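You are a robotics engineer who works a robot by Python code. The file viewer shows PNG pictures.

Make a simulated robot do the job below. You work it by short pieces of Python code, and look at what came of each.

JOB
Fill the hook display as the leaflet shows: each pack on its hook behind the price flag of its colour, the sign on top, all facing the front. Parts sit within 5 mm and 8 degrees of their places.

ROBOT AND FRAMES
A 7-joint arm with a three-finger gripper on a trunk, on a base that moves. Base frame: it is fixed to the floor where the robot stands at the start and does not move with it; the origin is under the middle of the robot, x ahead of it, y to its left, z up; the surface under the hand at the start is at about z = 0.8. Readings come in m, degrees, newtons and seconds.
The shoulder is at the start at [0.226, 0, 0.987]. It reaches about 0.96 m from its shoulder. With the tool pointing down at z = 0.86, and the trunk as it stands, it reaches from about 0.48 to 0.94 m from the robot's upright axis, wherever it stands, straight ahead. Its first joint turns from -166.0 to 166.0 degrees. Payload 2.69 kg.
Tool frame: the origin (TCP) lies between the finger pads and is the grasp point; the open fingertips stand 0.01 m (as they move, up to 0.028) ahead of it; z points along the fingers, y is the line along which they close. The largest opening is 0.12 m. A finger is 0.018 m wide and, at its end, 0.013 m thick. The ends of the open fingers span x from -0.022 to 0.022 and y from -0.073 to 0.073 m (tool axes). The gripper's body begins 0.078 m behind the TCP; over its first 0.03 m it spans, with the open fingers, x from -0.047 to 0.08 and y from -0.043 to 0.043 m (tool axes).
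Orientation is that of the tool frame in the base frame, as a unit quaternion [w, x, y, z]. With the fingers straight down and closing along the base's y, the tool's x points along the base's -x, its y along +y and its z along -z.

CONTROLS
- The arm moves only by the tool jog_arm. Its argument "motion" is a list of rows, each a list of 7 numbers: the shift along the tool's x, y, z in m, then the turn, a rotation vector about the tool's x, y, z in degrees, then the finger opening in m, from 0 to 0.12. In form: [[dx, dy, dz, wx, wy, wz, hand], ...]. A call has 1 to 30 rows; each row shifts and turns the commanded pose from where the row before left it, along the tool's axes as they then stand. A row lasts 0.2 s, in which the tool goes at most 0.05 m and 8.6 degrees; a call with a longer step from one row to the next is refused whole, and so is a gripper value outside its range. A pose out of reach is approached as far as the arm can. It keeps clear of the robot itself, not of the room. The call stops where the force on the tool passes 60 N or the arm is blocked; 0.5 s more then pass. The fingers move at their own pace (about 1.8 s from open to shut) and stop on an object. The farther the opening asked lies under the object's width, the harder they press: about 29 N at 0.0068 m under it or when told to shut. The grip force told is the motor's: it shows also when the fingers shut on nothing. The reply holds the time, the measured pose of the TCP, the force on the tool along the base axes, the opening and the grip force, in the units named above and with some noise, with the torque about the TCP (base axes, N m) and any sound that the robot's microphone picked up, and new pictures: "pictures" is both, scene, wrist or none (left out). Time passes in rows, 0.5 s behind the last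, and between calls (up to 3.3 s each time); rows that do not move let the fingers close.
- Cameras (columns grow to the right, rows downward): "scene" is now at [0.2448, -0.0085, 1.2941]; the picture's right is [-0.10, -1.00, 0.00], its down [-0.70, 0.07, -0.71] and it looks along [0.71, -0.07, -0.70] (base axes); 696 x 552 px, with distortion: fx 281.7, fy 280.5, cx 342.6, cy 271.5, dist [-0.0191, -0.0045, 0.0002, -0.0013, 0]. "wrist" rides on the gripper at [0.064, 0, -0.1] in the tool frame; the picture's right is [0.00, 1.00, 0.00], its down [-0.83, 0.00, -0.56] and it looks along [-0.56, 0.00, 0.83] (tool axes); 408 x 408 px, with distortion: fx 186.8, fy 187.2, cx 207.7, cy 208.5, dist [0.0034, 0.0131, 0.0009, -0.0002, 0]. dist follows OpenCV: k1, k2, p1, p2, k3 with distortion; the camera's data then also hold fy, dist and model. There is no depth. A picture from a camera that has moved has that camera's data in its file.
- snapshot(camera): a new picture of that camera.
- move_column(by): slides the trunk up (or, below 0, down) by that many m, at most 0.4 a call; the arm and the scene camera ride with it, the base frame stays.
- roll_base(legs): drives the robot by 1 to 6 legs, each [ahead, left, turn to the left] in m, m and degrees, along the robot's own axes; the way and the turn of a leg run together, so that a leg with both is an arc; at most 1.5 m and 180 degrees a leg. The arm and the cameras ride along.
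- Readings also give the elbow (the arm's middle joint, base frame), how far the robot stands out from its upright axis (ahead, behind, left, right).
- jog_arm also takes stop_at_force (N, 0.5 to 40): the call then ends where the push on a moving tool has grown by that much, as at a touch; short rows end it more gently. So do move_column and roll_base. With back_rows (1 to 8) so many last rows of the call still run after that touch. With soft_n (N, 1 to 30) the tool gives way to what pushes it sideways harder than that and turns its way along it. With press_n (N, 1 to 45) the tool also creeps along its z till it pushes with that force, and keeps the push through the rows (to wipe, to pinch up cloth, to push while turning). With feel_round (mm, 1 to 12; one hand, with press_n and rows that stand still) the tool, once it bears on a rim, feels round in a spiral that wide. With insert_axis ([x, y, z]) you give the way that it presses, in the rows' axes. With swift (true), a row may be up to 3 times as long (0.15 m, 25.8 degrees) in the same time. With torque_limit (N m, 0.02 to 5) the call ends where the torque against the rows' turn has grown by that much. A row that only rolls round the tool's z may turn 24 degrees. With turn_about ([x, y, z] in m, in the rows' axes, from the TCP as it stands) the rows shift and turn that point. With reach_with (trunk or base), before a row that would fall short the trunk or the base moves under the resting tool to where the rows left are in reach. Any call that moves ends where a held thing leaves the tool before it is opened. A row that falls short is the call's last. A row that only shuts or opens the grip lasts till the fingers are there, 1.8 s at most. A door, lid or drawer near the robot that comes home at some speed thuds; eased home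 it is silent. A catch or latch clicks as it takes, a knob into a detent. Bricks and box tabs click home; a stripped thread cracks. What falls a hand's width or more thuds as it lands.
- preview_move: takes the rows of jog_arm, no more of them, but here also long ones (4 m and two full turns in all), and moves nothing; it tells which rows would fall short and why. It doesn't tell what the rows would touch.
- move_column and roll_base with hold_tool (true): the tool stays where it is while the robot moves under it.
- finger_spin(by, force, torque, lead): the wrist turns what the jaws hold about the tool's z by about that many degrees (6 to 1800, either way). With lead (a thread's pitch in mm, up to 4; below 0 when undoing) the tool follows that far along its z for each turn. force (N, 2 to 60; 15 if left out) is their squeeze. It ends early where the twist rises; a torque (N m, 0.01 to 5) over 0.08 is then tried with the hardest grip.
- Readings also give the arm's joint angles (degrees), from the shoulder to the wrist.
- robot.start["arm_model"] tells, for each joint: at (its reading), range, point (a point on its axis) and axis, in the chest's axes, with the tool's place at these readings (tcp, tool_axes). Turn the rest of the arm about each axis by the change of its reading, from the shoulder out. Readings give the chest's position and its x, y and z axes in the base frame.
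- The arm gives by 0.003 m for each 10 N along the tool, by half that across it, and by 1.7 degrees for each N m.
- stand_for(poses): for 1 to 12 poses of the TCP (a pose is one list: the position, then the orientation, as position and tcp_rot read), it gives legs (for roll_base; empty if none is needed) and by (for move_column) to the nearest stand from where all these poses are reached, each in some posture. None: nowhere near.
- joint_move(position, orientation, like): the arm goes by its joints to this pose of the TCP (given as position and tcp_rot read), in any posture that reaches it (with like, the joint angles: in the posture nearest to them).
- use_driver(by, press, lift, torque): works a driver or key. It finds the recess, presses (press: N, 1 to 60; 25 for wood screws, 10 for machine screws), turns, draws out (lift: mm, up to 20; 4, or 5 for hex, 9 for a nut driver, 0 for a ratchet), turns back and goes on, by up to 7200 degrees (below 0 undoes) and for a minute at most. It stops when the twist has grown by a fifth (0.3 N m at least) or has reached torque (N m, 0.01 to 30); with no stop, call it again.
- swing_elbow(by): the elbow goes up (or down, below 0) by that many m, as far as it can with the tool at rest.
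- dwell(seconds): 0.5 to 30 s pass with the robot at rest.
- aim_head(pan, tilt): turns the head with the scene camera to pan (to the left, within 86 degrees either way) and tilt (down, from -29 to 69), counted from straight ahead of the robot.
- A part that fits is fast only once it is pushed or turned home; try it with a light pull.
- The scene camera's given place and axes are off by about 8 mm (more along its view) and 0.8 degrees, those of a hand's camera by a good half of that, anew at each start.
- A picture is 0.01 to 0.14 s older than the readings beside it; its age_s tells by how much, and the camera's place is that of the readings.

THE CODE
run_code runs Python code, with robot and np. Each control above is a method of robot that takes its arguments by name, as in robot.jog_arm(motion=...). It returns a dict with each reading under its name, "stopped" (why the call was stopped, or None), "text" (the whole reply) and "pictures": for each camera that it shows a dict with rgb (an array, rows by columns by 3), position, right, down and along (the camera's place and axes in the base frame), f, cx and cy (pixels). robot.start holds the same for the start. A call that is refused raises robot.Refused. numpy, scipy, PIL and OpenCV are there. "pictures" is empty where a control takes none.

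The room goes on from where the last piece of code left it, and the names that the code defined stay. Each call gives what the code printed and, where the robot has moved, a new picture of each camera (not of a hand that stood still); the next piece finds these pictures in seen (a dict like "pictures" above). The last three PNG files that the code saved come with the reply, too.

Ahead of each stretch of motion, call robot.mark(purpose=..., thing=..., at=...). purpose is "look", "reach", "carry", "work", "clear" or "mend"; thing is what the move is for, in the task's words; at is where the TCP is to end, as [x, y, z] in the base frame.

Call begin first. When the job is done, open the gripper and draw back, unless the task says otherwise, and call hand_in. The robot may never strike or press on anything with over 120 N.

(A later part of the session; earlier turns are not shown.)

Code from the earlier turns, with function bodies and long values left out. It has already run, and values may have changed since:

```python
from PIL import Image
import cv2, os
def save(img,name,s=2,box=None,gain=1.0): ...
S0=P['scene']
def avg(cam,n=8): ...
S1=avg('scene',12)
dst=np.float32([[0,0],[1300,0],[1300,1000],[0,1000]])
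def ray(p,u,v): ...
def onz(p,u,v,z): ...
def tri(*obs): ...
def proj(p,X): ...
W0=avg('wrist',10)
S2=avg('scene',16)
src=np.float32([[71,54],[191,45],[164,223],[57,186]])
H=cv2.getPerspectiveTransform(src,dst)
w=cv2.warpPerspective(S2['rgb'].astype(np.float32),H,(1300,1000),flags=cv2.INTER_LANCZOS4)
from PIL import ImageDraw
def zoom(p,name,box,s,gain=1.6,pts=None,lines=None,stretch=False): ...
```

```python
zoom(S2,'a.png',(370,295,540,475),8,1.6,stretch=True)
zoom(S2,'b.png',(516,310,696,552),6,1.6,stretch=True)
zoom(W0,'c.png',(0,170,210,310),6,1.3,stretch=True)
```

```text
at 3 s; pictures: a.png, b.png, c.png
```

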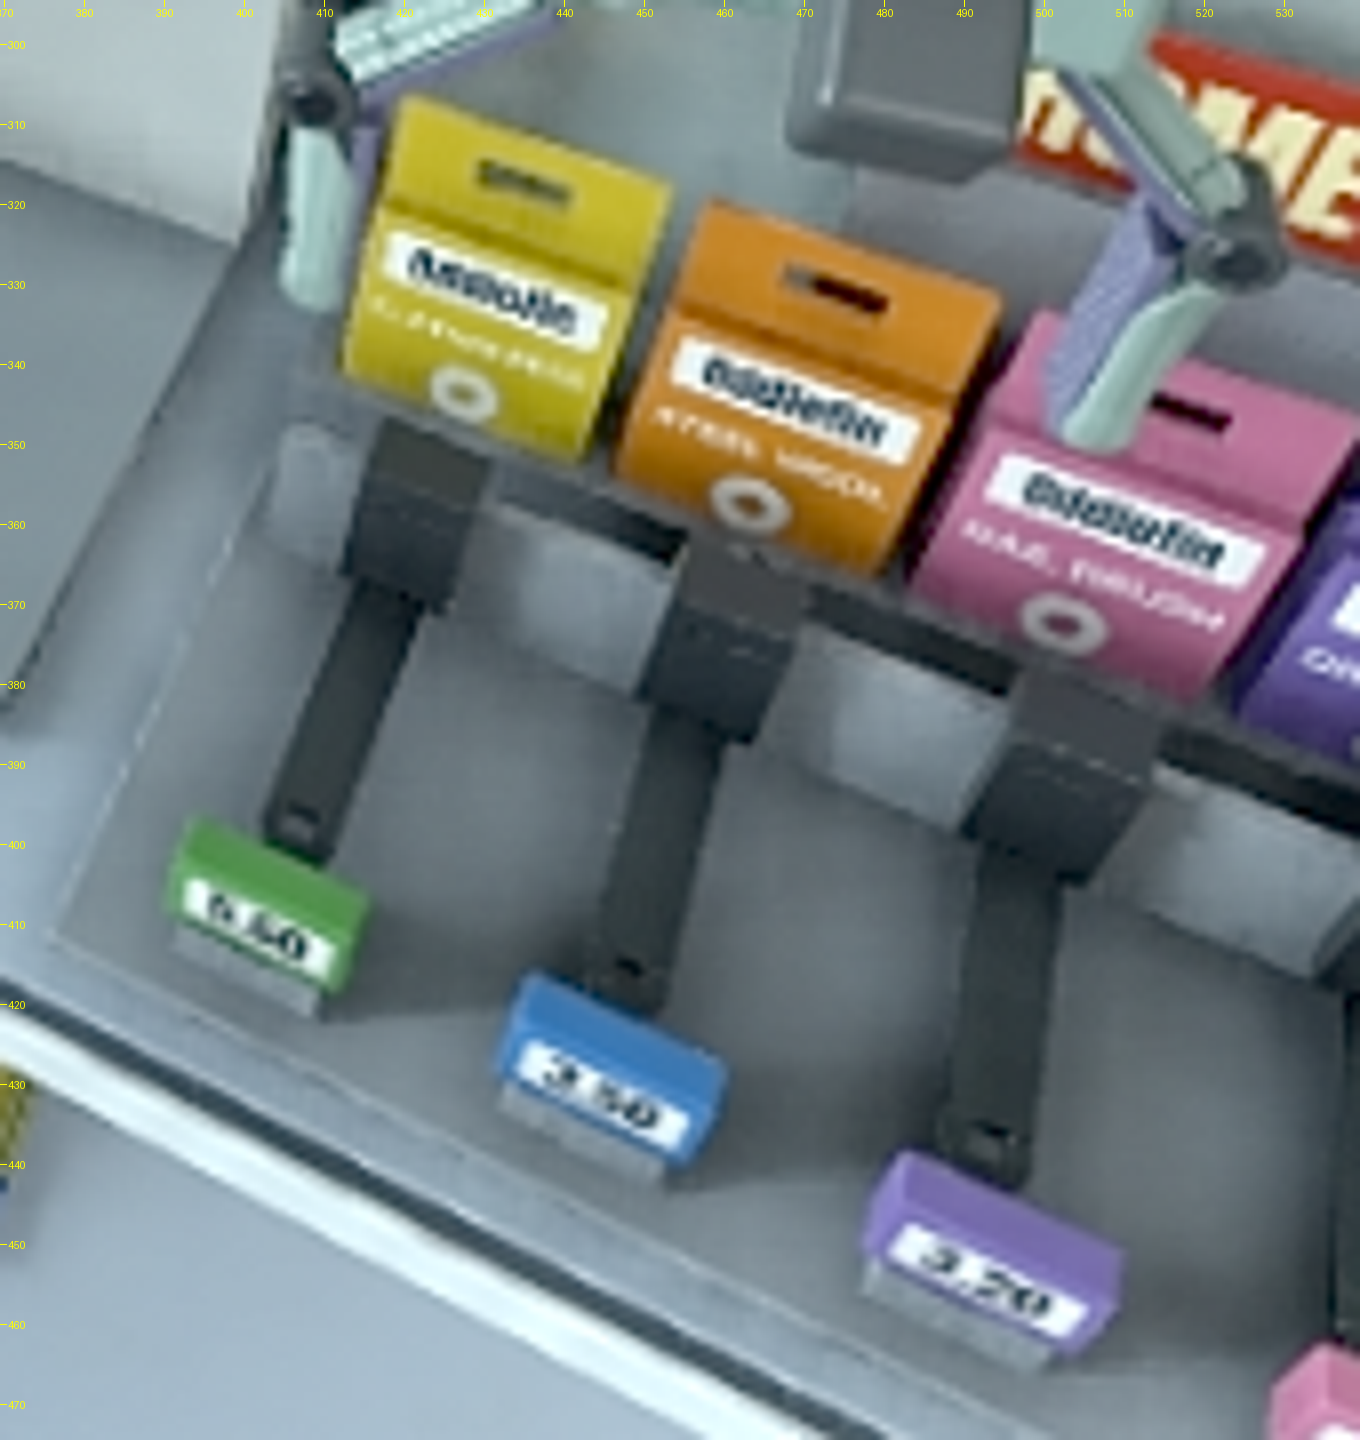

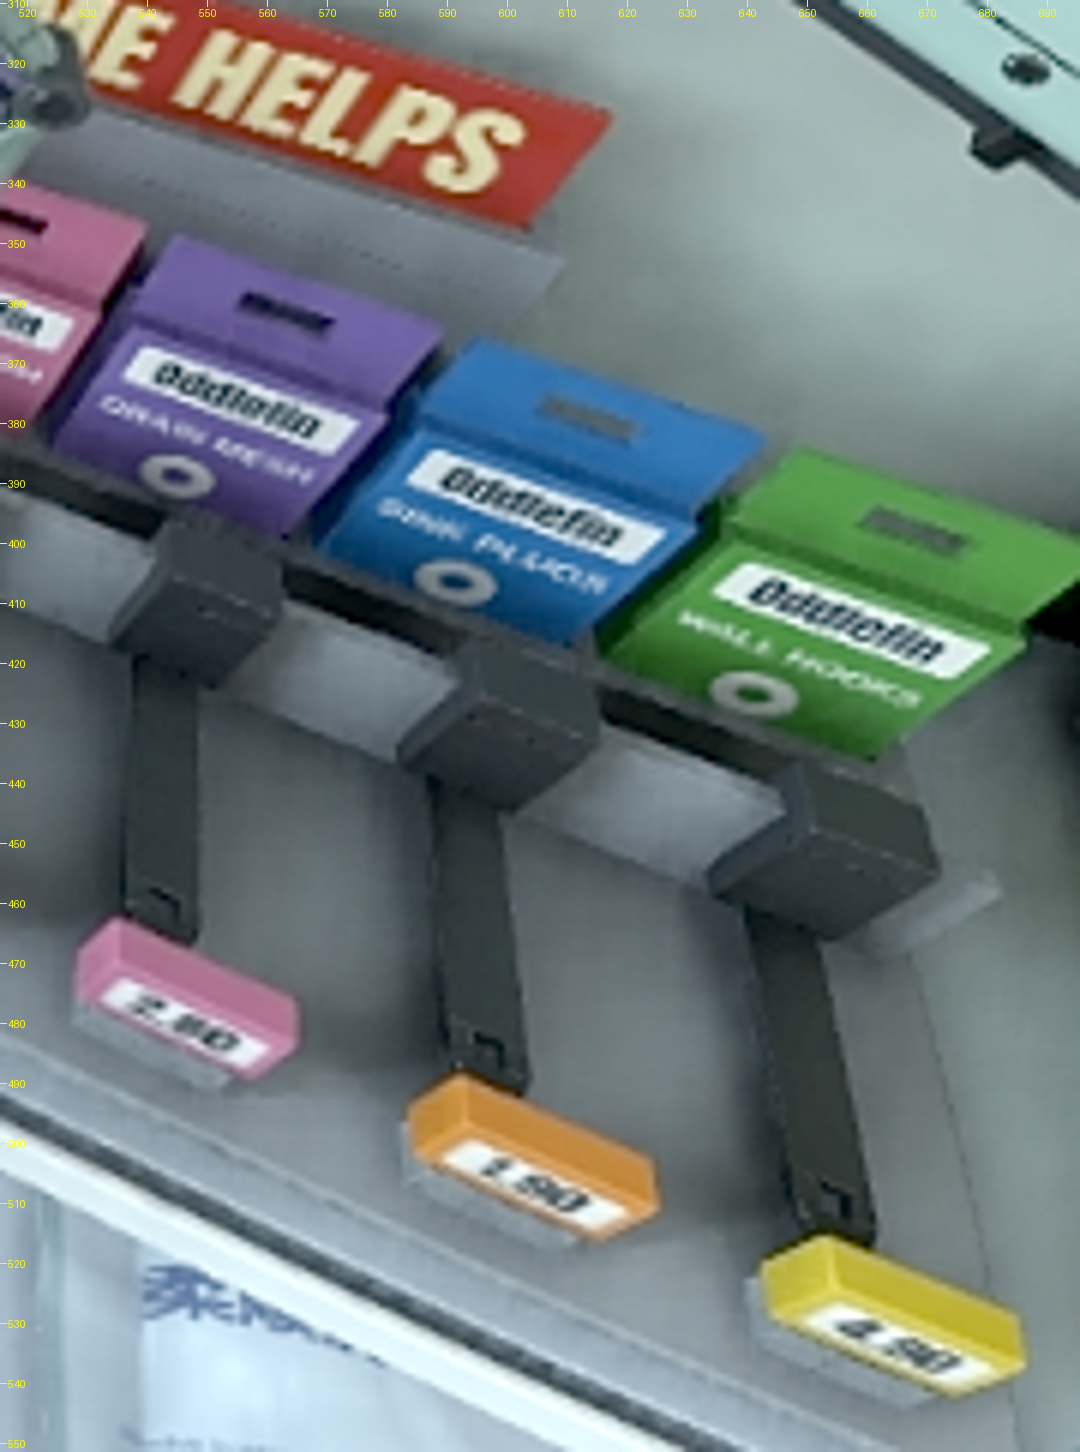

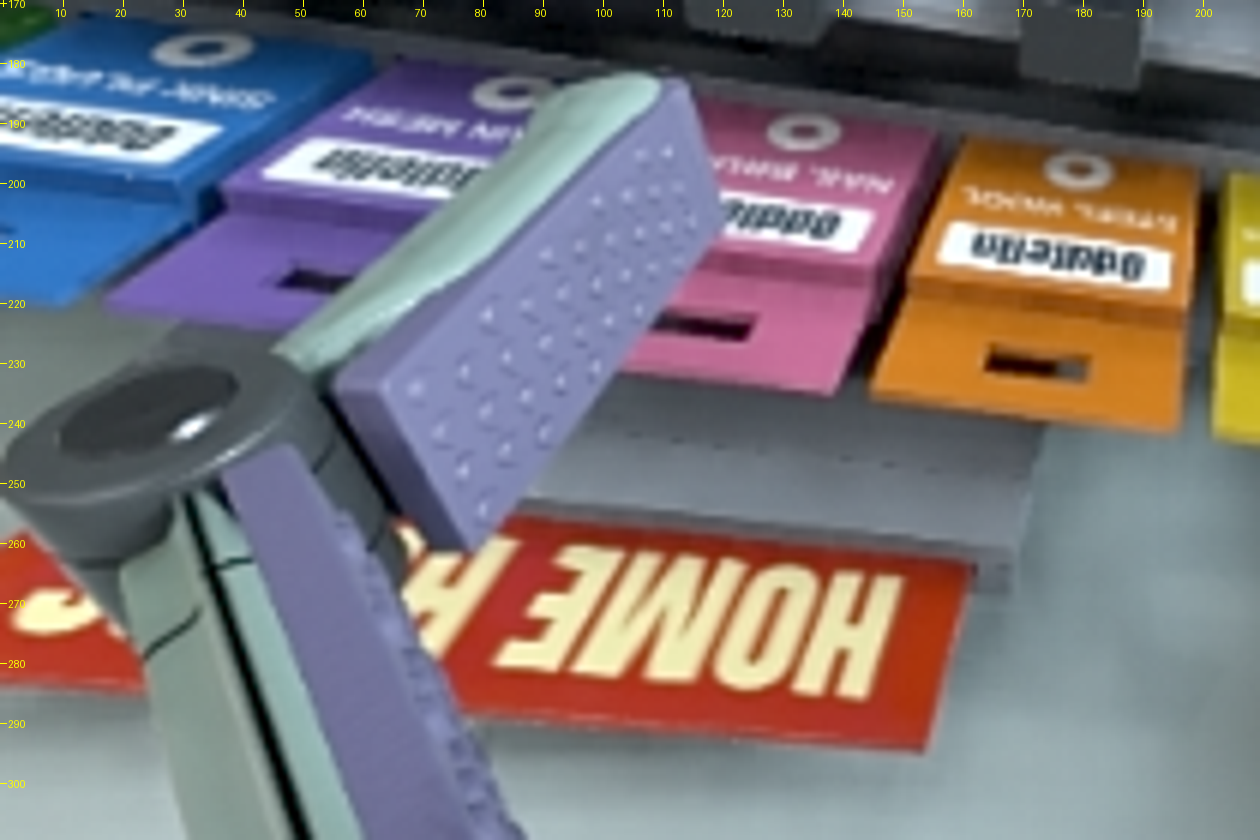

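```python
from scipy.spatial.transform import Rotation as Rot
from scipy.optimize import least_squares
def q2R(q): return Rot.from_quat([q[1],q[2],q[3],q[0]]).as_matrix()
def R2q(R):
    q=Rot.from_matrix(R).as_quat(); return [q[3],q[0],q[1],q[2]]
for p in (S0,S1,S2): p['cam']='s'
W0['cam']='w'; W0['tp']=np.array(robot.start['position']); W0['tR']=q2R(robot.start['tcp_rot'])
PIC={'S0':S0,'S1':S1,'S2':S2,'W0':W0}
PR={}  # name:(prior,sigma)
def par(n,v,s): PR[n]=(v,s)
for i in range(3):
    par(f'st{i}',0,.006); par(f'sr{i}',0,.012); par(f'wt{i}',0,.003); par(f'wr{i}',0,.007)
for n,v,s in [('Dx',.73,.1),('Dy',.22,.1),('Dyaw',-.128,.1),('Dw',.155,.02),('Dz0',.806,.02),('Dfront',-.18,.05),('Rw',.152,.02),('Ra',-.03,.03),('Rz0',.98,.1),('Rz1',1.15,.1),('Rh',.03,.02),('Cz',1.17,.1),
 ('Tx',.6,.1),('Ty',-.12,.1),('Tyaw',-.128,.1),('pitch',.066,.01),('Hw',.012,.005),('Hd',.02,.01),('Hz',.87,.05),('Hzb',.83,.05),('Bz',.835,.05),('Ha',-.075,.05),
 ('Fa',-.1,.05),('Fw',.018,.01),('Fd',.006,.005),('Fz',.85,.05),('Pa',.05,.05),('Pw',.03,.01),('Pz',.95,.05),('Psz',.935,.05),('Prz',.87,.05),('Pd',.008,.01),
 ('Sa',.1,.05),('Sb',0,.05),('Sw',.09,.03),('Sz',.98,.05),('Szb',.93,.05),('ftip',.01,.001),('fbase',-.03,.02),('fw',.009,.001)]: par(n,v,s)
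for i in range(6):
    par(f'hb{i}',0,.0007);par(f'pb{i}',0,.0007);par(f'pa{i}',0,.0007);par(f'fb{i}',0,.0005)
def Rz(a): return np.array([[np.cos(a),-np.sin(a),0],[np.sin(a),np.cos(a),0],[0,0,1]])
def Df(m,a,b,z): return np.array([m['Dx'],m['Dy'],0])+Rz(m['Dyaw'])@np.array([a,b,z])
def Tf(m,a,b,z): return np.array([m['Tx'],m['Ty'],0])+Rz(m['Tyaw'])@np.array([a,b,z])
def point(m,n,p=None):
    t=n.split('_'); k=t[0]; sg={'l':1,'r':-1,'c':0}
    if k=='free': return np.array([m[n+c] for c in 'xyz'])
    if k=='rail': return Df(m,m['Ra'],sg[t[2][1]]*m['Rw'],m['Rz'+t[1]]-(m['Rh'] if t[2][0]=='b' else 0))
    if k=='brk': return Df(m,0,sg[t[2][1]]*m['Rw'],m['Rz'+t[1]]-(m['Rh'] if t[2][0]=='b' else 0))
    if k=='board': return Df(m,0,sg[t[1]]*m['Dw'],m['Dz0'])
    if k=='base': return Df(m,m['Dfront'],sg[t[1]]*m['Dw'],m['Dz0'])
    if k=='cap': return Df(m,0,sg[t[1]]*m['Dw'],m['Cz'])
    if k=='sign': return Tf(m,m['Sa'],m['Sb']+sg[t[1][1]]*m['Sw'],m['Sz'] if t[1][0]=='t' else m['Szb'])
    if k=='fin':
        c={'A':.013,'B':-.013,'S':0}[t[1]]
        return p['tp']+p['tR']@np.array([c+(1 if t[2][1]=='p' else -1)*m['fw'],-.06 if t[1]=='S' else .06,m['ftip'] if t[2][0]=='t' else m['fbase']])
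    if k in EXTRA: return EXTRA[k](m,t,p)
    i=int(t[1]); b=(2.5-i)*m['pitch']
    if k=='head': return Tf(m,m['Hd'] if t[2][0]=='b' else 0,b+m[f'hb{i}']+sg[t[2][1]]*m['Hw'],m['Hzb'] if t[2][0]=='d' else m['Hz'])
    if k=='hole': return Tf(m,m['Ha'],b+m[f'hb{i}'],m['Bz'])
    if k=='flag': return Tf(m,m['Fa']+(1 if t[2][0]=='b' else -1)*m['Fd'],b+m[f'fb{i}']+sg[t[2][1]]*m['Fw'],m['Fz'])
    b+=m[f'pb{i}']; a=m['Pa']+m[f'pa{i}']
    if k=='pack': return Tf(m,a,b+sg[t[2]]*m['Pw'],m['Pz'])
    if k=='slot': return Tf(m,a,b,m['Psz'])
    if k=='ring': return Tf(m,a-m['Pd'],b,m['Prz'])
    raise KeyError(n)
EXTRA={}
OBS=[]
def add(pic,box,s,sig=.5,**kw):
    for n,(x,y) in kw.items(): OBS.append((pic,n,box[0]+x/s-.5,box[1]+y/s-.5,sig))
def free(n,X):
    for c,v in zip('xyz',X): par('free_'+n+c,v,.2)
free('tray',[.51,.066,.803])
add('S0',(280,210),8,pack_0_l=(182,338),pack_0_r=(441,344),ring_0=(326,596),ring_1=(591,606),ring_2=(859,617),ring_3=(1126,628),slot_0=(316,386),slot_1=(598,395),slot_2=(886,406),pack_1_l=(472,345),pack_2_r=(1028,368),hole_0=(272,1021),flag_0_bl=(164,1049),flag_0_br=(338,1057),flag_1_bl=(482,1064),flag_1_br=(659,1073),flag_2_bl=(807,1080),flag_2_br=(988,1089),free_tray=(78,1207),head_2_fl=(823,714),head_2_fr=(936,720),sign_bl=(646,232))
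add('S0',(400,210),8,ring_4=(436,640),ring_5=(708,650),slot_3=(215,415),slot_4=(507,428),slot_5=(799,439),pack_3_l=(92,368),pack_3_r=(362,378),pack_4_l=(387,376),pack_4_r=(657,390),pack_5_l=(688,388),pack_5_r=(955,400),sign_tr=(470,104),sign_br=(428,255),flag_3_bl=(177,1096),flag_3_br=(358,1105),flag_4_bl=(507,1110),flag_4_br=(690,1120),flag_5_bl=(838,1125),flag_5_br=(1020,1136))
add('S0',(40,90),5,rail_1_tl=(78,228),rail_1_bl=(116,294),rail_1_tr=(1083,229),rail_1_br=(1097,300),rail_0_tl=(367,659),rail_0_bl=(396,707),rail_0_tr=(1178,686),board_l=(586,905),base_l=(373,1215),base_r=(1183,1259),cap_l=(78,108),cap_r=(1108,102))
add('S2',(230,130),5,rail_1_tl=(151,177),rail_1_bl=(156,231),rail_1_tr=(926,315),rail_1_br=(918,379),rail_0_tl=(213,538),rail_0_bl=(218,579),rail_0_tr=(860,735),rail_0_br=(854,775),board_l=(283,766),board_r=(849,977),base_l=(60,974),base_r=(694,1279),cap_l=(181,94),cap_r=(984,207))
add('W0',(230,150),7,board_r=(188,506),rail_0_br=(447,886),rail_0_tr=(497,1001),brk_0_tr=(424,1103),brk_0_br=(379,988))
add('W0',(230,150),7,sig=1.2,fin_A_tp=(592,103),fin_A_tm=(528,290),fin_B_tp=(502,367),fin_B_tm=(453,522),fin_A_bp=(1040,425),fin_A_bm=(880,645),fin_B_bp=(828,750),fin_B_bm=(722,908))
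add('W0',(0,170),6,sig=1.2,fin_S_tp=(686,82),fin_S_tm=(728,226),fin_S_bp=(380,398),fin_S_bm=(470,550))
add('W0',(0,170),6,sign_tl=(924,752),sign_bl=(972,563),pack_1_r=(870,397),pack_2_l=(835,393),pack_3_r=(100,306))
add('W0',(150,60),7,base_r=(1003,453),free_tray=(922,182),pack_0_l=(710,1322),pack_0_r=(364,1279),pack_1_l=(326,1275),ring_0=(516,1011),ring_1=(208,969),slot_0=(534,1241),slot_1=(160,1196),hole_0=(648,418),hole_1=(268,350),flag_0_bl=(820,318),flag_0_br=(603,282),flag_0_fl=(836,241),flag_0_fr=(614,194),flag_1_bl=(390,237),flag_1_br=(153,192),flag_1_fl=(396,153),flag_1_fr=(158,106),head_0_bl=(634,926),head_0_br=(500,908),head_0_fl=(652,840),head_0_fr=(508,822),head_0_dl=(628,764),head_0_dr=(503,748),head_1_bl=(280,876),head_1_br=(140,856),head_1_fl=(286,786),head_1_fr=(143,765),head_1_dl=(298,714),head_1_dr=(172,697))
add('W0',(0,20),8,flag_3_fr=(189,176),flag_3_br=(220,290),flag_3_fl=(531,259),flag_3_bl=(553,375),flag_2_fr=(823,326),flag_2_br=(836,429),flag_2_fl=(1120,392),flag_2_bl=(1122,490),head_2_fr=(909,1131),head_2_fl=(1090,1158),head_2_br=(918,1235),head_2_bl=(1090,1258),head_3_fr=(418,1056),head_3_fl=(603,1085),head_3_br=(445,1170),head_3_bl=(625,1193),hole_3=(553,535),hole_2=(1050,632),ring_4=(270,1265),ring_2=(1072,1376))
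add('S2',(370,295),8,pack_0_l=(402,94),pack_0_r=(675,186),pack_1_l=(707,198),pack_1_r=(1003,294),ring_0=(464,394),ring_1=(750,505),ring_2=(1064,625),slot_0=(524,184),slot_1=(836,289),flag_0_bl=(197,818),flag_0_br=(369,900),flag_1_bl=(530,972),flag_1_br=(724,1063),flag_2_bl=(906,1150),flag_2_br=(1124,1252),free_tray=(47,935),hole_0=(298,823),hole_1=(626,972),hole_2=(988,1143),head_2_fl=(1003,738),head_2_fr=(1146,788))
add('S2',(516,310),6,sign_tr=(613,112),sign_br=(528,231),pack_3_l=(176,234),pack_3_r=(444,326),pack_4_l=(476,337),pack_4_r=(768,435),pack_5_l=(803,447),ring_3=(177,477),ring_4=(455,583),ring_5=(754,694),slot_3=(286,312),slot_4=(588,419),slot_5=(913,532),flag_3_bl=(117,917),flag_3_br=(296,1002),flag_4_bl=(461,1072),flag_4_br=(651,1160),flag_5_bl=(826,1234),flag_5_br=(1018,1325),hole_3=(163,903),hole_4=(489,1048),hole_5=(835,1197),head_5_fl=(810,828),head_5_fr=(940,877),head_5_bl=(803,762),head_5_br=(922,805),head_5_dl=(712,888),head_5_dr=(835,940))
add('S1',(385,170),5,rail_1_tl=(110,165),rail_1_bl=(106,212),rail_1_tr=(1003,447),rail_1_br=(971,514),rail_0_tl=(72,497),rail_0_bl=(68,535),rail_0_tr=(785,893),rail_0_br=(765,935),board_l=(77,732),board_r=(682,1158),cap_l=(157,88),cap_r=(1100,338))
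add('S1',(466,380),6,base_r=(33,472),free_tray=(55,682),pack_0_l=(608,95),pack_0_r=(832,237),pack_1_l=(868,260),pack_1_r=(1197,465),ring_0=(546,346),ring_1=(842,564),ring_2=(1181,808),flag_0_bl=(224,636),flag_0_br=(381,775),hole_0=(314,684),slot_0=(665,182),slot_1=(996,396))
def cal(p,m=None):
    m=m or M; c=p['cam']
    R=np.stack([p['right'],p['down'],p['along']],1)
    q=dict(p); q['position']=np.array(p['position'])+R@np.array([m[f'{c}t{i}'] for i in range(3)])
    R=R@Rot.from_rotvec([m[f'{c}r{i}'] for i in range(3)]).as_matrix()
    n=p.get('own')
    if n and n+'t0' in m:
        q['position']=q['position']+np.array([m[f'{n}t{i}'] for i in range(3)])
        R=Rot.from_rotvec([m[f'{n}r{i}'] for i in range(3)]).as_matrix()@R
    q['right'],q['down'],q['along']=R.T
    return q
M={}
def fit(show=True,thr=1.5):
    global M,SD
    names=list(PR); x0=np.array([M.get(n,PR[n][0]) for n in names]); pv=np.array([PR[n][0] for n in names]); ps=np.array([PR[n][1] for n in names])
    by={}
    for o in OBS: by.setdefault(o[0],[]).append(o)
    def res(x,raw=False):
        m=dict(zip(names,x)); out=[]
        for k,os_ in by.items():
            p=cal(PIC[k],m); uv=proj(p,[point(m,o[1],p) for o in os_])
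            e=uv-np.array([o[2:4] for o in os_])
            out.append((e if raw else e/np.array([[o[4]] for o in os_])).ravel())
        return np.concatenate(out+([] if raw else [(x-pv)/ps]))
    s=least_squares(res,x0,x_scale=ps,loss='soft_l1',f_scale=2,max_nfev=40)
    M=dict(zip(names,s.x)); SD=dict(zip(names,np.sqrt(np.diag(np.linalg.inv(s.jac.T@s.jac)))))
    e=res(s.x,True).reshape(-1,2); oo=[o for k in by for o in by[k]]
    print('rms',np.sqrt((e**2).mean()))
    for o,d in zip(oo,e):
        if np.hypot(*d)>thr: print('  ',o[0],o[1],d.round(1))
    if show: print('; '.join(f'{n}={M[n]:.4f}±{SD[n]:.4f}' for n in names if not n.startswith('W')))
fit()
```

```text
rms 0.6555534334171882
   S2 flag_5_br [-0.1 -1.8]
   S2 head_5_bl [-1.4 -0.5]
   W0 fin_B_tm [ 0.6 -1.6]
   W0 fin_A_bp [-1.5 -1.1]
   W0 fin_B_bp [-1.1  1.2]
   W0 fin_B_bm [-0.1  2.1]
   W0 fin_S_bm [1.3 1.8]
   W0 flag_0_br [-1.2 -1. ]
   W0 head_0_fr [1.5 0.3]
   S1 pack_0_l [-8.8 -5.4]
st0=-0.0004±0.0005; sr0=-0.0098±0.0010; wt0=-0.0016±0.0003; wr0=0.0038±0.0028; st1=-0.0064±0.0010; sr1=-0.0015±0.0011; wt1=0.0014±0.0007; wr1=0.0051±0.0022; st2=0.0070±0.0007; sr2=0.0023±0.0007; wt2=0.0072±0.0009; wr2=-0.0002±0.0011; Dx=0.7637±0.0012; Dy=0.2369±0.0007; Dyaw=-0.1495±0.0020; Dw=0.1694±0.0005; Dz0=0.8026±0.0016; Dfront=-0.1791±0.0008; Rw=0.1647±0.0004; Ra=-0.0308±0.0005; Rz0=0.9706±0.0013; Rz1=1.1407±0.0012; Rh=0.0214±0.0004; Cz=1.1676±0.0012; Tx=0.5948±0.0008; Ty=-0.1727±0.0005; Tyaw=-0.1533±0.0013; pitch=0.0741±0.0002; Hw=0.0139±0.0001; Hd=0.0186±0.0003; Hz=0.8555±0.0014; Hzb=0.8148±0.0016; Bz=0.8155±0.0015; Ha=-0.0701±0.0004; Fa=-0.0980±0.0004; Fw=0.0196±0.0001; Fd=0.0056±0.0001; Fz=0.8376±0.0014; Pa=0.0693±0.0007; Pw=0.0332±0.0002; Pz=0.9139±0.0013; Psz=0.8984±0.0014; Prz=0.8271±0.0015; Pd=0.0096±0.0005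; Sa=0.1266±0.0066; Sb=0.0004±0.0020; Sw=0.0994±0.0012; Sz=0.9576±0.0044; Szb=0.9084±0.0055; ftip=0.0097±0.0010; fbase=-0.0375±0.0011; fw=0.0084±0.0002; hb0=-0.0005±0.0004; pb0=-0.0002±0.0003; pa0=0.0001±0.0004; fb0=0.0003±0.0003; hb1=-0.0001±0.0003; pb1=-0.0000±0.0003; pa1=0.0002±0.0004; fb1=0.0000±0.0003; hb2=0.0006±0.0003; pb2=0.0000±0.0003; pa2=0.0001±0.0005; fb2=-0.0000±0.0003; hb3=-0.0000±0.0004; pb3=0.0002±0.0004; pa3=-0.0002±0.0004; fb3=-0.0003±0.0003; hb4=0.0004±0.0005; pb4=0.0002±0.0004; pa4=-0.0003±0.0004; fb4=-0.0001±0.0003; hb5=0.0003±0.0004; pb5=0.0001±0.0005; pa5=-0.0001±0.0005; fb5=-0.0003±0.0004; free_trayx=0.5157±0.0008; free_trayy=0.0692±0.0006; free_trayz=0.8019±0.0019
at 3 s; pictures: none, as the robot has not moved
```

```python
OBS=[o for o in OBS if not(o[0]=='S1' and o[1]=='pack_0_l')]
def loc(F,X):
    return Rz(M[F+'yaw']).T@(np.array(X)-np.array([M[F+'x'],M[F+'y'],0]))
def wor(F,a,b,z): return np.array([M[F+'x'],M[F+'y'],0])+Rz(M[F+'yaw'])@np.array([a,b,z])
def hit(p,box,s,xy,F,ax,val):
    o,d=ray(cal(p),box[0]+xy[0]/s-.5,box[1]+xy[1]/s-.5)
    o=loc(F,o); d=Rz(M[F+'yaw']).T@d
    return o+d*(val-o[ax])/d[ax]
hb=lambda i:(2.5-i)*M['pitch']+M[f'hb{i}']
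for xy in [(650,1125),(655,1148),(745,1040),(735,1015)]: print('h3',hit(W0,(0,20),8,xy,'T',1,hb(3)+M['Hw']))
for xy in [(153,1040),(165,1078),(310,972),(285,940)]: print('h4',hit(W0,(0,20),8,xy,'T',1,hb(4)+M['Hw']))
for xy in [(785,812),(770,787)]: print('h5',hit(S2,(516,310),6,xy,'T',1,hb(5)+M['Hw']))
for xy in [(185,207),(205,222),(303,205),(300,221),(500,204),(512,222),(617,203),(614,223),(828,205),(838,224),(952,206),(950,225)]: print('rib1',hit(S0,(40,90),5,xy,'D',0,M['Ra']+.002))
for xy in [(462,652),(554,653),(553,668),(716,657),(722,672),(810,660),(808,675),(982,666),(987,680),(1074,668),(1072,682)]: print('rib0',hit(S0,(40,90),5,xy,'D',0,M['Ra']+.002))
for xy in [(707,1035),(722,1062),(748,1055),(730,1030)]: print('ribw',hit(W0,(230,150),7,xy,'D',0,M['Ra']+.002))
for xy in [(515,1003),(515,1022)]: print('railth',hit(W0,(230,150),7,xy,'D',2,M['Rz0']))
for xy in [(268,47),(886,42),(50,62),(1100,52),(1117,36)]: print('slot',hit(S0,(40,90),5,xy,'D',0,.005))
for xy in [(626,362),(685,368),(603,402),(695,412),(536,745),(608,755),(632,396),(665,402),(630,435),(660,440)]: print('bar',hit(W0,(150,60),7,xy,'T',2,M['Bz'])-[0,hb(0),0])
for xy in [(476,1218),(588,1232),(478,1250),(595,1266),(378,1160),(682,1195),(374,1135),(688,1176)]: print('slot',hit(W0,(150,60),7,xy,'T',0,M['Pa'])-[0,2.5*M['pitch'],0])
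zoom(S2,'a.png',(570,405,690,525),10,2.2,stretch=True)
zoom(W0,'b.png',(0,120,110,185),12,2.2,stretch=True)
zoom(S2,'c.png',(400,110,600,360),5,1.6,stretch=True)
```

```text
h3 [ 0.0101 -0.0231  0.8466]
h3 [ 0.0141 -0.0231  0.8467]
h3 [ 0.0052 -0.0231  0.8138]
h3 [ 0.0002 -0.0231  0.8155]
h4 [ 0.0083 -0.0968  0.8469]
h4 [ 0.0143 -0.0968  0.8476]
h4 [ 0.0057 -0.0968  0.8131]
h4 [-0.0004 -0.0968  0.816 ]
h5 [ 0.0077 -0.1709  0.8476]
h5 [ 0.0161 -0.1709  0.8445]
rib1 [-0.0288  0.1234  1.1461]
rib1 [-0.0288  0.1196  1.1415]
rib1 [-0.0288  0.083   1.1463]
rib1 [-0.0288  0.087   1.1415]
rib1 [-0.0288  0.0177  1.1462]
rib1 [-0.0288  0.0166  1.1409]
rib1 [-0.0288 -0.0202  1.1465]
rib1 [-0.0288 -0.0165  1.1406]
rib1 [-0.0288 -0.0867  1.1461]
rib1 [-0.0288 -0.0879  1.1405]
rib1 [-0.0288 -0.1252  1.146 ]
rib1 [-0.0288 -0.123   1.1405]
rib0 [-0.0288  0.1225  0.9767]
rib0 [-0.0288  0.0839  0.9772]
rib0 [-0.0288  0.088   0.9699]
rib0 [-0.0288  0.0177  0.9772]
rib0 [-0.0288  0.0182  0.9701]
rib0 [-0.0288 -0.02    0.977 ]
rib0 [-0.0288 -0.0166  0.9697]
rib0 [-0.0288 -0.0882  0.9763]
rib0 [-0.0288 -0.0884  0.9697]
rib0 [-0.0288 -0.1244  0.9765]
rib0 [-0.0288 -0.1221  0.9699]
ribw [-0.0288 -0.1285  0.9714]
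ribw [-0.0288 -0.1286  0.9759]
ribw [-0.0288 -0.1232  0.9742]
ribw [-0.0288 -0.1237  0.9701]
railth [-0.0307 -0.1617  0.9706]
railth [-0.0258 -0.1594  0.9706]
slot [0.005  0.0964 1.1827]
slot [ 0.005  -0.1032  1.1821]
slot [0.005  0.1744 1.1803]
slot [ 0.005  -0.1684  1.1795]
slot [ 0.005  -0.1745  1.1838]
bar [-0.0788 -0.0066  0.8155]
bar [-0.0796  0.0047  0.8155]
bar [-0.0714 -0.0093  0.8155]
bar [-0.0725  0.0087  0.8155]
bar [-0.0021 -0.0074  0.8155]
bar [-0.0023  0.009   0.8155]
bar [-0.0733 -0.004   0.8155]
bar [-0.0733  0.0025  0.8155]
bar [-0.0666 -0.0027  0.8155]
bar [-0.0667  0.0034  0.8155]
slot [ 0.0693 -0.0115  0.8934]
slot [0.0693 0.0117 0.8935]
slot [ 0.0693 -0.0115  0.9028]
slot [0.0693 0.0119 0.9034]
slot [ 0.0693 -0.0317  0.8787]
slot [0.0693 0.0343 0.8777]
slot [ 0.0693 -0.0327  0.8704]
slot [0.0693 0.037  0.8708]
at 3 s; pictures: a.png, b.png, c.png
```

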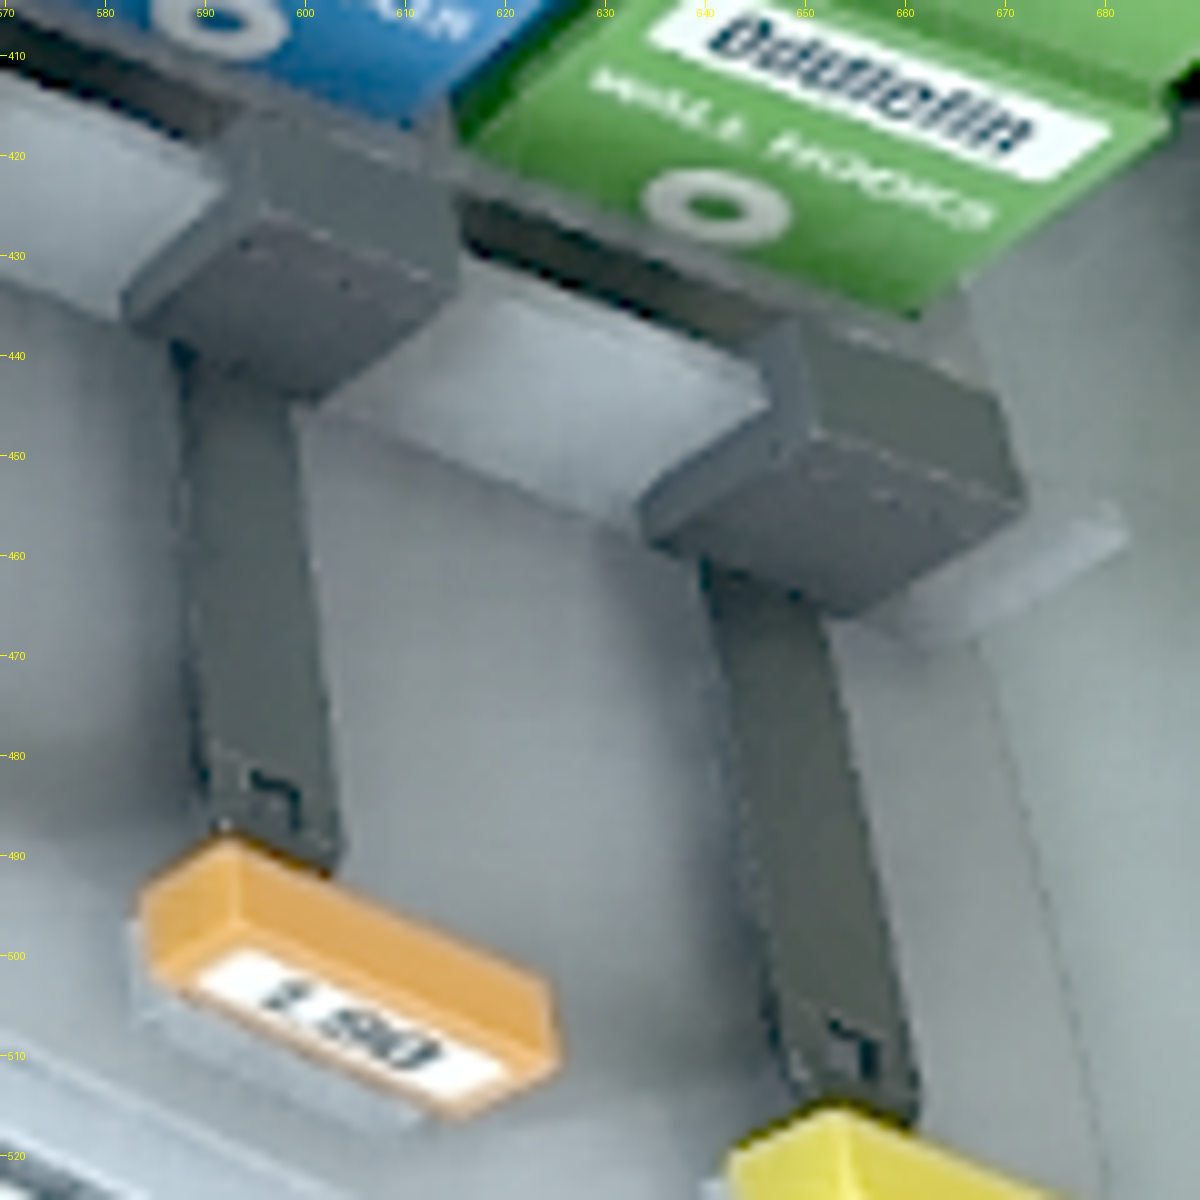

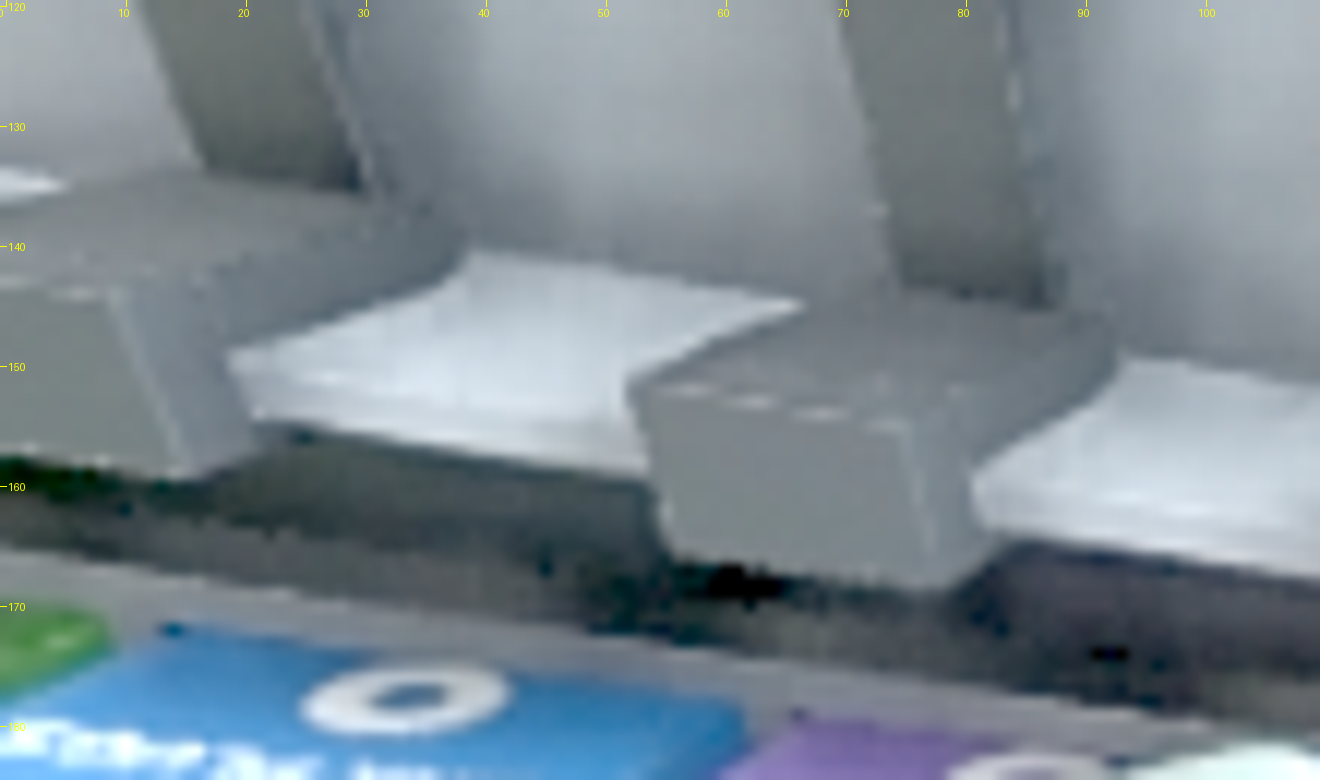

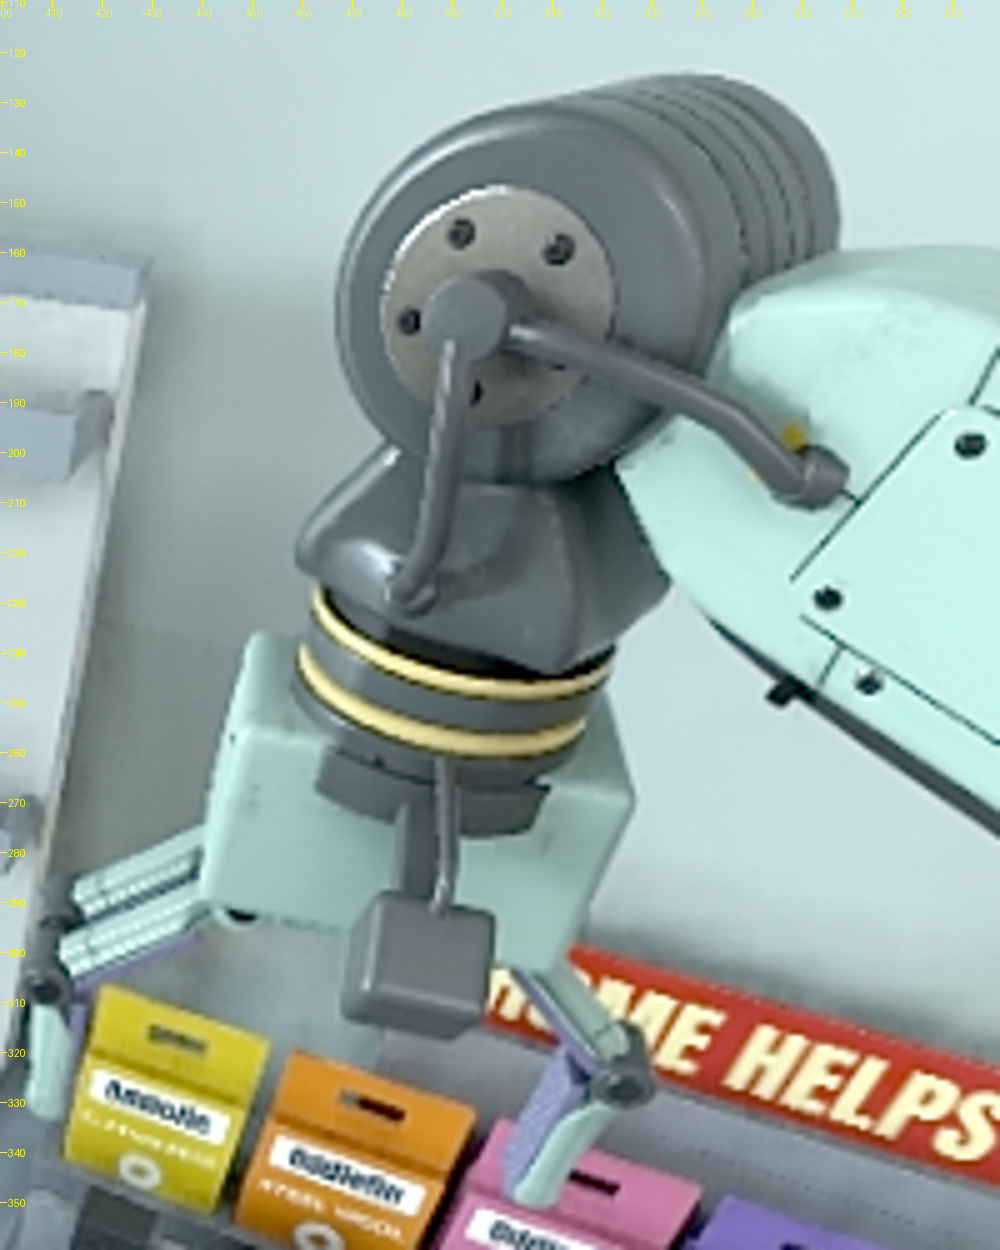

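```python
AM=robot.start['arm_model']
def fk(q,chest):
    T=np.eye(4); pts=[]
    for i in range(7):
        ax=np.array(AM['axis'][i]); ax=ax/np.linalg.norm(ax); p=np.array(AM['point'][i])
        pts.append(T[:3,:3]@p+T[:3,3]+chest)
        R=Rot.from_rotvec(ax*np.radians(q[i]-AM['at'][i])).as_matrix()
        A=np.eye(4);A[:3,:3]=R;A[:3,3]=p-R@p; T=T@A
    return T[:3,:3]@np.array(AM['tcp'])+T[:3,3]+chest,T[:3,:3]@np.array(AM['tool_axes']).T,pts
LO,HI=np.array(AM['range']).T
def ik(p,R,q0,cz=.9867):
    ch=np.array([.1259,.0008,cz])
    def f(q):
        a,b,_=fk(q,ch); return np.r_[(a-p)*1000,Rot.from_matrix(b@R.T).as_rotvec()*300,(q-q0)*.003,np.maximum(0,8-np.minimum(q-LO,HI-q))*.05]
    s=least_squares(f,np.clip(q0,LO+1,HI-1),bounds=(LO,HI))
    return s.x.round(0),round(float(np.linalg.norm(s.fun[:6])),1),fk(s.x,ch)[2][3].round(2)
RD=np.diag([-1.,1,-1])
def Rx(a): return Rot.from_rotvec([np.radians(a),0,0]).as_matrix()
def Ry(a): return Rot.from_rotvec([0,np.radians(a),0]).as_matrix()
def RF(F,th=0): return Rz(M[F+'yaw'])@Ry(-th)@RD           # closes sideways, camera at the front, leaning forward th
def RS(F,ph=0): return Rz(M[F+'yaw'])@Rx(ph)@Rz(-np.pi/2)@RD # closes front-back, camera left, pointing left by ph
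q0=np.array(AM['at'])
for cz in (.9867,1.035):
  print('chest',cz)
  for n,p,R in [('hook0',wor('T',-.05,.185,.835),RF('T')),('hook5',wor('T',-.055,-.185,.835),RF('T',12)),
   ('lowL',wor('D',-.089,.105,.99),RF('D')),('upL',wor('D',-.095,.105,1.16),RF('D',12)),('upR',wor('D',-.095,-.105,1.16),RF('D',12)),('upR far',wor('D',-.13,-.105,1.16),RF('D',12)),
   ('pack4',wor('T',.07,-.11,.99),RS('T')),('pack0',wor('T',.07,.185,.99),RS('T')),('packlowL',wor('D',-.14,.105,.97),RS('D')),
   ('pack1 t',wor('T',.07,.08,.93),RS('T',30)),('pack5 t',wor('T',.07,-.215,.93),RS('T',30)),('packupL',wor('D',-.14,.075,1.135),RS('D',30)),('packupR',wor('D',-.14,-.135,1.135),RS('D',30)),
   ('flag0',wor('T',-.098,.175,.85),RS('T',20)),('flag5',wor('T',-.098,-.185,.85),RS('T',0)),('flagupL',wor('D',-.11,.095,1.165),RS('D',20)),('flagupR',wor('D',-.11,-.115,1.165),RS('D',20)),
   ('flag0F',wor('T',-.108,.185,.845),RF('T',20)),('flag2F',wor('T',-.108,.037,.845),RF('T',20)),('flagupLF',wor('D',-.12,.105,1.16),RF('D',20)),('flagupRF',wor('D',-.12,-.105,1.16),RF('D',20)),
   ('sign',wor('T',.127,-.09,.96),RS('T',45)),('signup',wor('D',.005,-.09,1.27),RS('D',45)),('signup60',wor('D',.005,-.09,1.26),RS('D',60))]:
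    print(n,*ik(p,R,q0,cz))
```

```text
chest 0.9867
hook0 [  65.  101.  -80.  132.  -75.   90. -103.] 0.0 [ 0.41 -0.3   1.06]
hook5 [ 114.   87.  -76.  120.  -89.   93. -165.] 0.0 [ 0.11 -0.34  0.97]
lowL [  1. 113. -83.  70. -71. 104. -99.] 0.0 [0.56 0.03 1.13]
upL [  -7.  124.  -76.   55.  -80.  115. -105.] 11.4 [0.51 0.07 1.2 ]
upR [  33.  124.  -59.   86.  -66.  115. -105.] 1.3 [ 0.48 -0.13  1.2 ]
upR far [  35.  124.  -55.   92.  -63.  115. -100.] 3.5 [ 0.48 -0.14  1.2 ]
pack4 [ 84. 115. -79.  88. -65. 101. -72.] 0.0 [ 0.3  -0.32  1.14]
pack0 [ 56. 116. -76.  98. -62.  99. -33.] 0.0 [ 0.43 -0.24  1.15]
packlowL [  3. 116. -86.  81. -65.  97.  -1.] 0.0 [0.55 0.02 1.15]
pack1 t [ 81. 107. -82. 102. -46.  79. -59.] 0.0 [ 0.32 -0.33  1.1 ]
pack5 t [ 83. 100. -82.  60. -54. 107. -96.] 0.0 [ 0.3  -0.35  1.06]
packupL [ 22. 116. -61.  87. -61.  87.  -2.] 0.0 [ 0.53 -0.09  1.16]
packupR [ 59. 116. -53. 103. -42.  87. -18.] 0.0 [ 0.41 -0.25  1.17]
flag0 [ 89. 116. -81. 141. -55.  58. -34.] 0.0 [ 0.27 -0.32  1.15]
flag5 [115. 101. -81. 118. -76.  92. -77.] 0.0 [ 0.11 -0.33  1.06]
flagupL [  4. 116. -60.  65. -72. 107.  -7.] 0.0 [0.54 0.01 1.16]
flagupR [ 42. 116. -52.  88. -53. 105. -14.] 0.0 [ 0.48 -0.19  1.17]
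flag0F [ 62.  90. -69. 147. -89. 103. -88.] 34.3 [ 0.42 -0.3   1.  ]
flag2F [  96.   75.  -63.  147.  -90.  107. -126.] 32.2 [ 0.22 -0.35  0.91]
flagupLF [ -5. 124. -72.  66. -85. 115. -98.] 7.8 [0.51 0.06 1.2 ]
flagupRF [  36.  124.  -54.   96.  -70.  114. -100.] 0.0 [ 0.48 -0.14  1.21]
sign [ 75.  95. -75.  62. -46. 104. -81.] 0.0 [ 0.35 -0.34  1.03]
signup [ 28. 116. -48.  53. -59. 102. -30.] 0.0 [ 0.51 -0.12  1.17]
signup60 [ 44. 116. -60.  68. -34.  78. -36.] 0.0 [ 0.47 -0.2   1.16]
chest 1.035
hook0 [  64.   96.  -86.  133.  -83.   88. -102.] 0.0 [ 0.41 -0.31  1.08]
hook5 [ 115.   90.  -85.  121.  -90.   82. -166.] 0.0 [ 0.1  -0.34  1.04]
lowL [  2. 109. -84.  75. -73. 100. -96.] 0.0 [0.57 0.02 1.15]
upL [  -4.  122.  -77.   62.  -79.  112. -101.] 0.0 [0.53 0.06 1.23]
upR [  35.  120.  -60.   94.  -67.  111. -102.] 0.0 [ 0.49 -0.15  1.23]
upR far [ 37. 121. -57.  99. -64. 111. -97.] 0.0 [ 0.48 -0.16  1.23]
pack4 [ 85. 111. -81.  93. -68.  97. -70.] 0.0 [ 0.29 -0.33  1.17]
pack0 [ 57. 116. -81. 103. -63.  92. -33.] 0.0 [ 0.43 -0.25  1.2 ]
packlowL [  4. 116. -92.  86. -64.  90.  -1.] 0.0 [0.55 0.01 1.19]
pack1 t [ 81. 102. -85. 105. -51.  75. -59.] 0.0 [ 0.32 -0.34  1.12]
pack5 t [ 84.  94. -80.  63. -60. 105. -95.] 0.0 [ 0.3  -0.35  1.07]
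packupL [ 26. 116. -67.  94. -59.  79.  -2.] 0.0 [ 0.53 -0.11  1.21]
packupR [ 64. 116. -58. 110. -42.  79. -21.] 0.0 [ 0.39 -0.27  1.21]
flag0 [ 85. 104. -87. 143. -70.  63. -27.] 0.0 [ 0.29 -0.34  1.12]
flag5 [115.  98. -87. 120. -82.  89. -76.] 0.0 [ 0.11 -0.34  1.09]
flagupL [ 11. 116. -66.  74. -66.  98.  -6.] 0.0 [ 0.54 -0.03  1.21]
flagupR [ 47. 116. -57.  96. -51.  97. -16.] 0.0 [ 0.46 -0.21  1.21]
flag0F [ 66. 117. -88. 147. -89.  71. -87.] 43.9 [ 0.39 -0.28  1.2 ]
flag2F [ 106.  117.  -88.  147.  -85.   58. -128.] 41.7 [ 0.17 -0.32  1.2 ]
flagupLF [ -2. 121. -74.  74. -84. 112. -94.] 0.0 [0.53 0.05 1.23]
flagupRF [ 37. 120. -56. 104. -72. 110. -96.] 0.0 [ 0.48 -0.16  1.23]
sign [ 77.  92. -77.  65. -48. 100. -83.] 0.0 [ 0.34 -0.34  1.05]
signup [ 38. 116. -59.  65. -47.  91. -32.] 0.0 [ 0.49 -0.17  1.21]
signup60 [ 50. 116. -67.  77. -28.  70. -41.] 0.0 [ 0.45 -0.22  1.21]
at 3 s; pictures: none, as the robot has not moved
```

```python
from scipy.spatial.transform import Slerp
ST={'r':robot.start,'open':.12}
def cur():
    r=ST['r']; return np.array(r['position']),q2R(r['tcp_rot'])
def plan(wps,start=None,v=.042,w=7.5,acc=.012,rad=.03,vend=.004):
    """wps: dicts p,R,o(opening),rad,v(speed on the leg to it) -> poses, one per row, on a blended path"""
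    p0,R0=start or cur(); Ps=[p0];Rs=[R0];Os=[ST['open']]
    for k in wps: Ps.append(np.array(k.get('p',Ps[-1]),float));Rs.append(k.get('R',Rs[-1]));Os.append(k.get('o',Os[-1]))
    n=len(wps); Ps=np.array(Ps); sl=Slerp(np.arange(n+1),Rot.from_matrix(np.array(Rs)))
    u=np.linspace(0,n,400*n+1); X=np.stack([np.interp(u,np.arange(n+1),Ps[:,i]) for i in range(3)],1)
    L=np.maximum(np.linalg.norm(np.diff(Ps,axis=0),axis=1),1e-9)
    for i in range(1,n):
        r=wps[i-1].get('rad',rad)
        if r<=0: continue
        fa=min(r/L[i-1],.5); fb=min(r/L[i],.5); A=Ps[i]+(Ps[i-1]-Ps[i])*fa; B=Ps[i]+(Ps[i+1]-Ps[i])*fb
        s=(u>=i-fa)&(u<=i+fb); t=np.interp(u[s],[i-fa,i,i+fb],[0,.5,1])[:,None]
        X[s]=(1-t)**2*A+2*t*(1-t)*Ps[i]+t*t*B
    RR=sl(u); dp=np.linalg.norm(np.diff(X,axis=0),axis=1); da=np.degrees((RR[:-1].inv()*RR[1:]).magnitude())
    ds=np.maximum(np.maximum(dp,da/w*v),1e-9)
    vv=np.array([wps[min(int(x),n-1)].get('v',v) for x in u]); vv[0]=min(vv[0],.004); vv[-1]=min(vv[-1],vend)
    for i in range(1,len(u)): vv[i]=min(vv[i],np.sqrt(vv[i-1]**2+2*acc*ds[i-1]))
    for i in range(len(u)-2,-1,-1): vv[i]=min(vv[i],np.sqrt(vv[i+1]**2+2*acc*ds[i]))
    T=np.r_[0,np.cumsum(ds/((vv[1:]+vv[:-1])/2))]; N=max(1,int(np.ceil(T[-1])))
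    uu=np.interp(np.linspace(0,T[-1],N+1),T,u)
    return [(np.array([np.interp(x,u,X[:,i]) for i in range(3)]),sl(min(x,n)).as_matrix(),Os[min(n,max(1,int(np.ceil(x-1e-9))))]) for x in uu]
def torows(ps):
    return [[*map(float,a[1].T@(b[0]-a[0])),*map(float,np.degrees(Rot.from_matrix(a[1].T@b[1]).as_rotvec())),float(b[2])] for a,b in zip(ps[:-1],ps[1:])]
def rep(r,F='D'):
    ex=[l for l in r['text'].split('\n') if not l.startswith(('t:','position','tcp_rot','wrist_force','moment','gripper_w','finger_f','joint a','elbow','trunk t','robot x','stands','chest','head p'))]
    print('t',r['t'],F,loc(F,r['position']),'F',(Rz(M[F+'yaw']).T@r['wrist_force']).round(1),'M',r['moment'],'w',r['gripper_width'],r['finger_force'],'q',r['joint angles'],'el',r['elbow'],'cz',r['chest position'][2],'STOP:',r['stopped'],ex)
def jog(rows,F='D',**kw):
    r=robot.jog_arm(motion=rows,**kw); ST['r']=r; ST['open']=rows[-1][6]; rep(r,F); return r
def go(wps,F='D',pk={},tail=0,**kw):
    ps=plan(wps,**pk); rows=torows(ps)+[[0]*6+[float(ps[-1][2])]]*tail
    assert len(rows)<=30,len(rows)
    r=jog(rows,F,**kw); p,R=cur()
    print('  rows',len(rows),'err mm',(Rz(M[F+'yaw']).T@(p-ps[-1][0])*1000).round(1),'deg',np.degrees(Rz(M[F+'yaw']).T@Rot.from_matrix(R@ps[-1][1].T).as_rotvec()).round(2)); return r
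def prev(wps,pk={}):
    rows=torows(plan(wps,**pk)); print(len(rows),robot.preview_move(motion=rows[:30])['text'])
def grip(o,F='D'): return jog([[0]*6+[o]],F)
def shot(name,cam='wrist',n=6):
    rs=[robot.snapshot(camera=cam) for _ in range(n)]; ps=[r['pictures'][cam] for r in rs]
    p=dict(ps[-1]); p['rgb']=np.mean([q['rgb'].astype(float) for q in ps],0)
    for k in('position','right','down','along'): p[k]=np.mean([q[k] for q in ps],0)
    p['cam']=cam[0]; p['tp'],p['tR']=cur(); p['w']=ST['r']['gripper_width']; PIC[name]=p; return p
UP=np.array([0,0,1.])
TIP=.0275
def tcp(tip,R,ext=TIP): return np.array(tip)-R[:,2]*ext
R=RF('T',10); g=tcp(wor('T',-.045,hb(0),.8085),R)
wps=[dict(p=g+UP*.045,R=R,o=.04)]
prev(wps)
robot.mark(purpose='reach',thing='first hook',at=g.tolist())
go(wps,'T')
W1=shot('W1'); print(robot.snapshot(camera='wrist').keys())
zoom(W1,'a.png',(0,0,408,408),3,1.5)
```

```text
6 every row is in reach
t 4.5 T [-0.0489  0.1817  0.8808] F [-0.6 -0.1 -0.3] M [0.0, -0.03, 0.01] w 0.0399 0.1 q [69.1, 106.9, -72.3, 136.4, -75.5, 87.4, -101.2] el [0.379, -0.3035, 1.0996] cz 0.9865 STOP: None ["joints allow a turn about the tool's z of: [90.0, -70.0]"]
  rows 6 err mm [ 0.9 -3.   0.2] deg [-0.05 -0.02  0.14]
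dict_keys(['stopped', 'text', 'taken', 'pictures'])
at 4 s; pictures: scene, wrist, a.png
```

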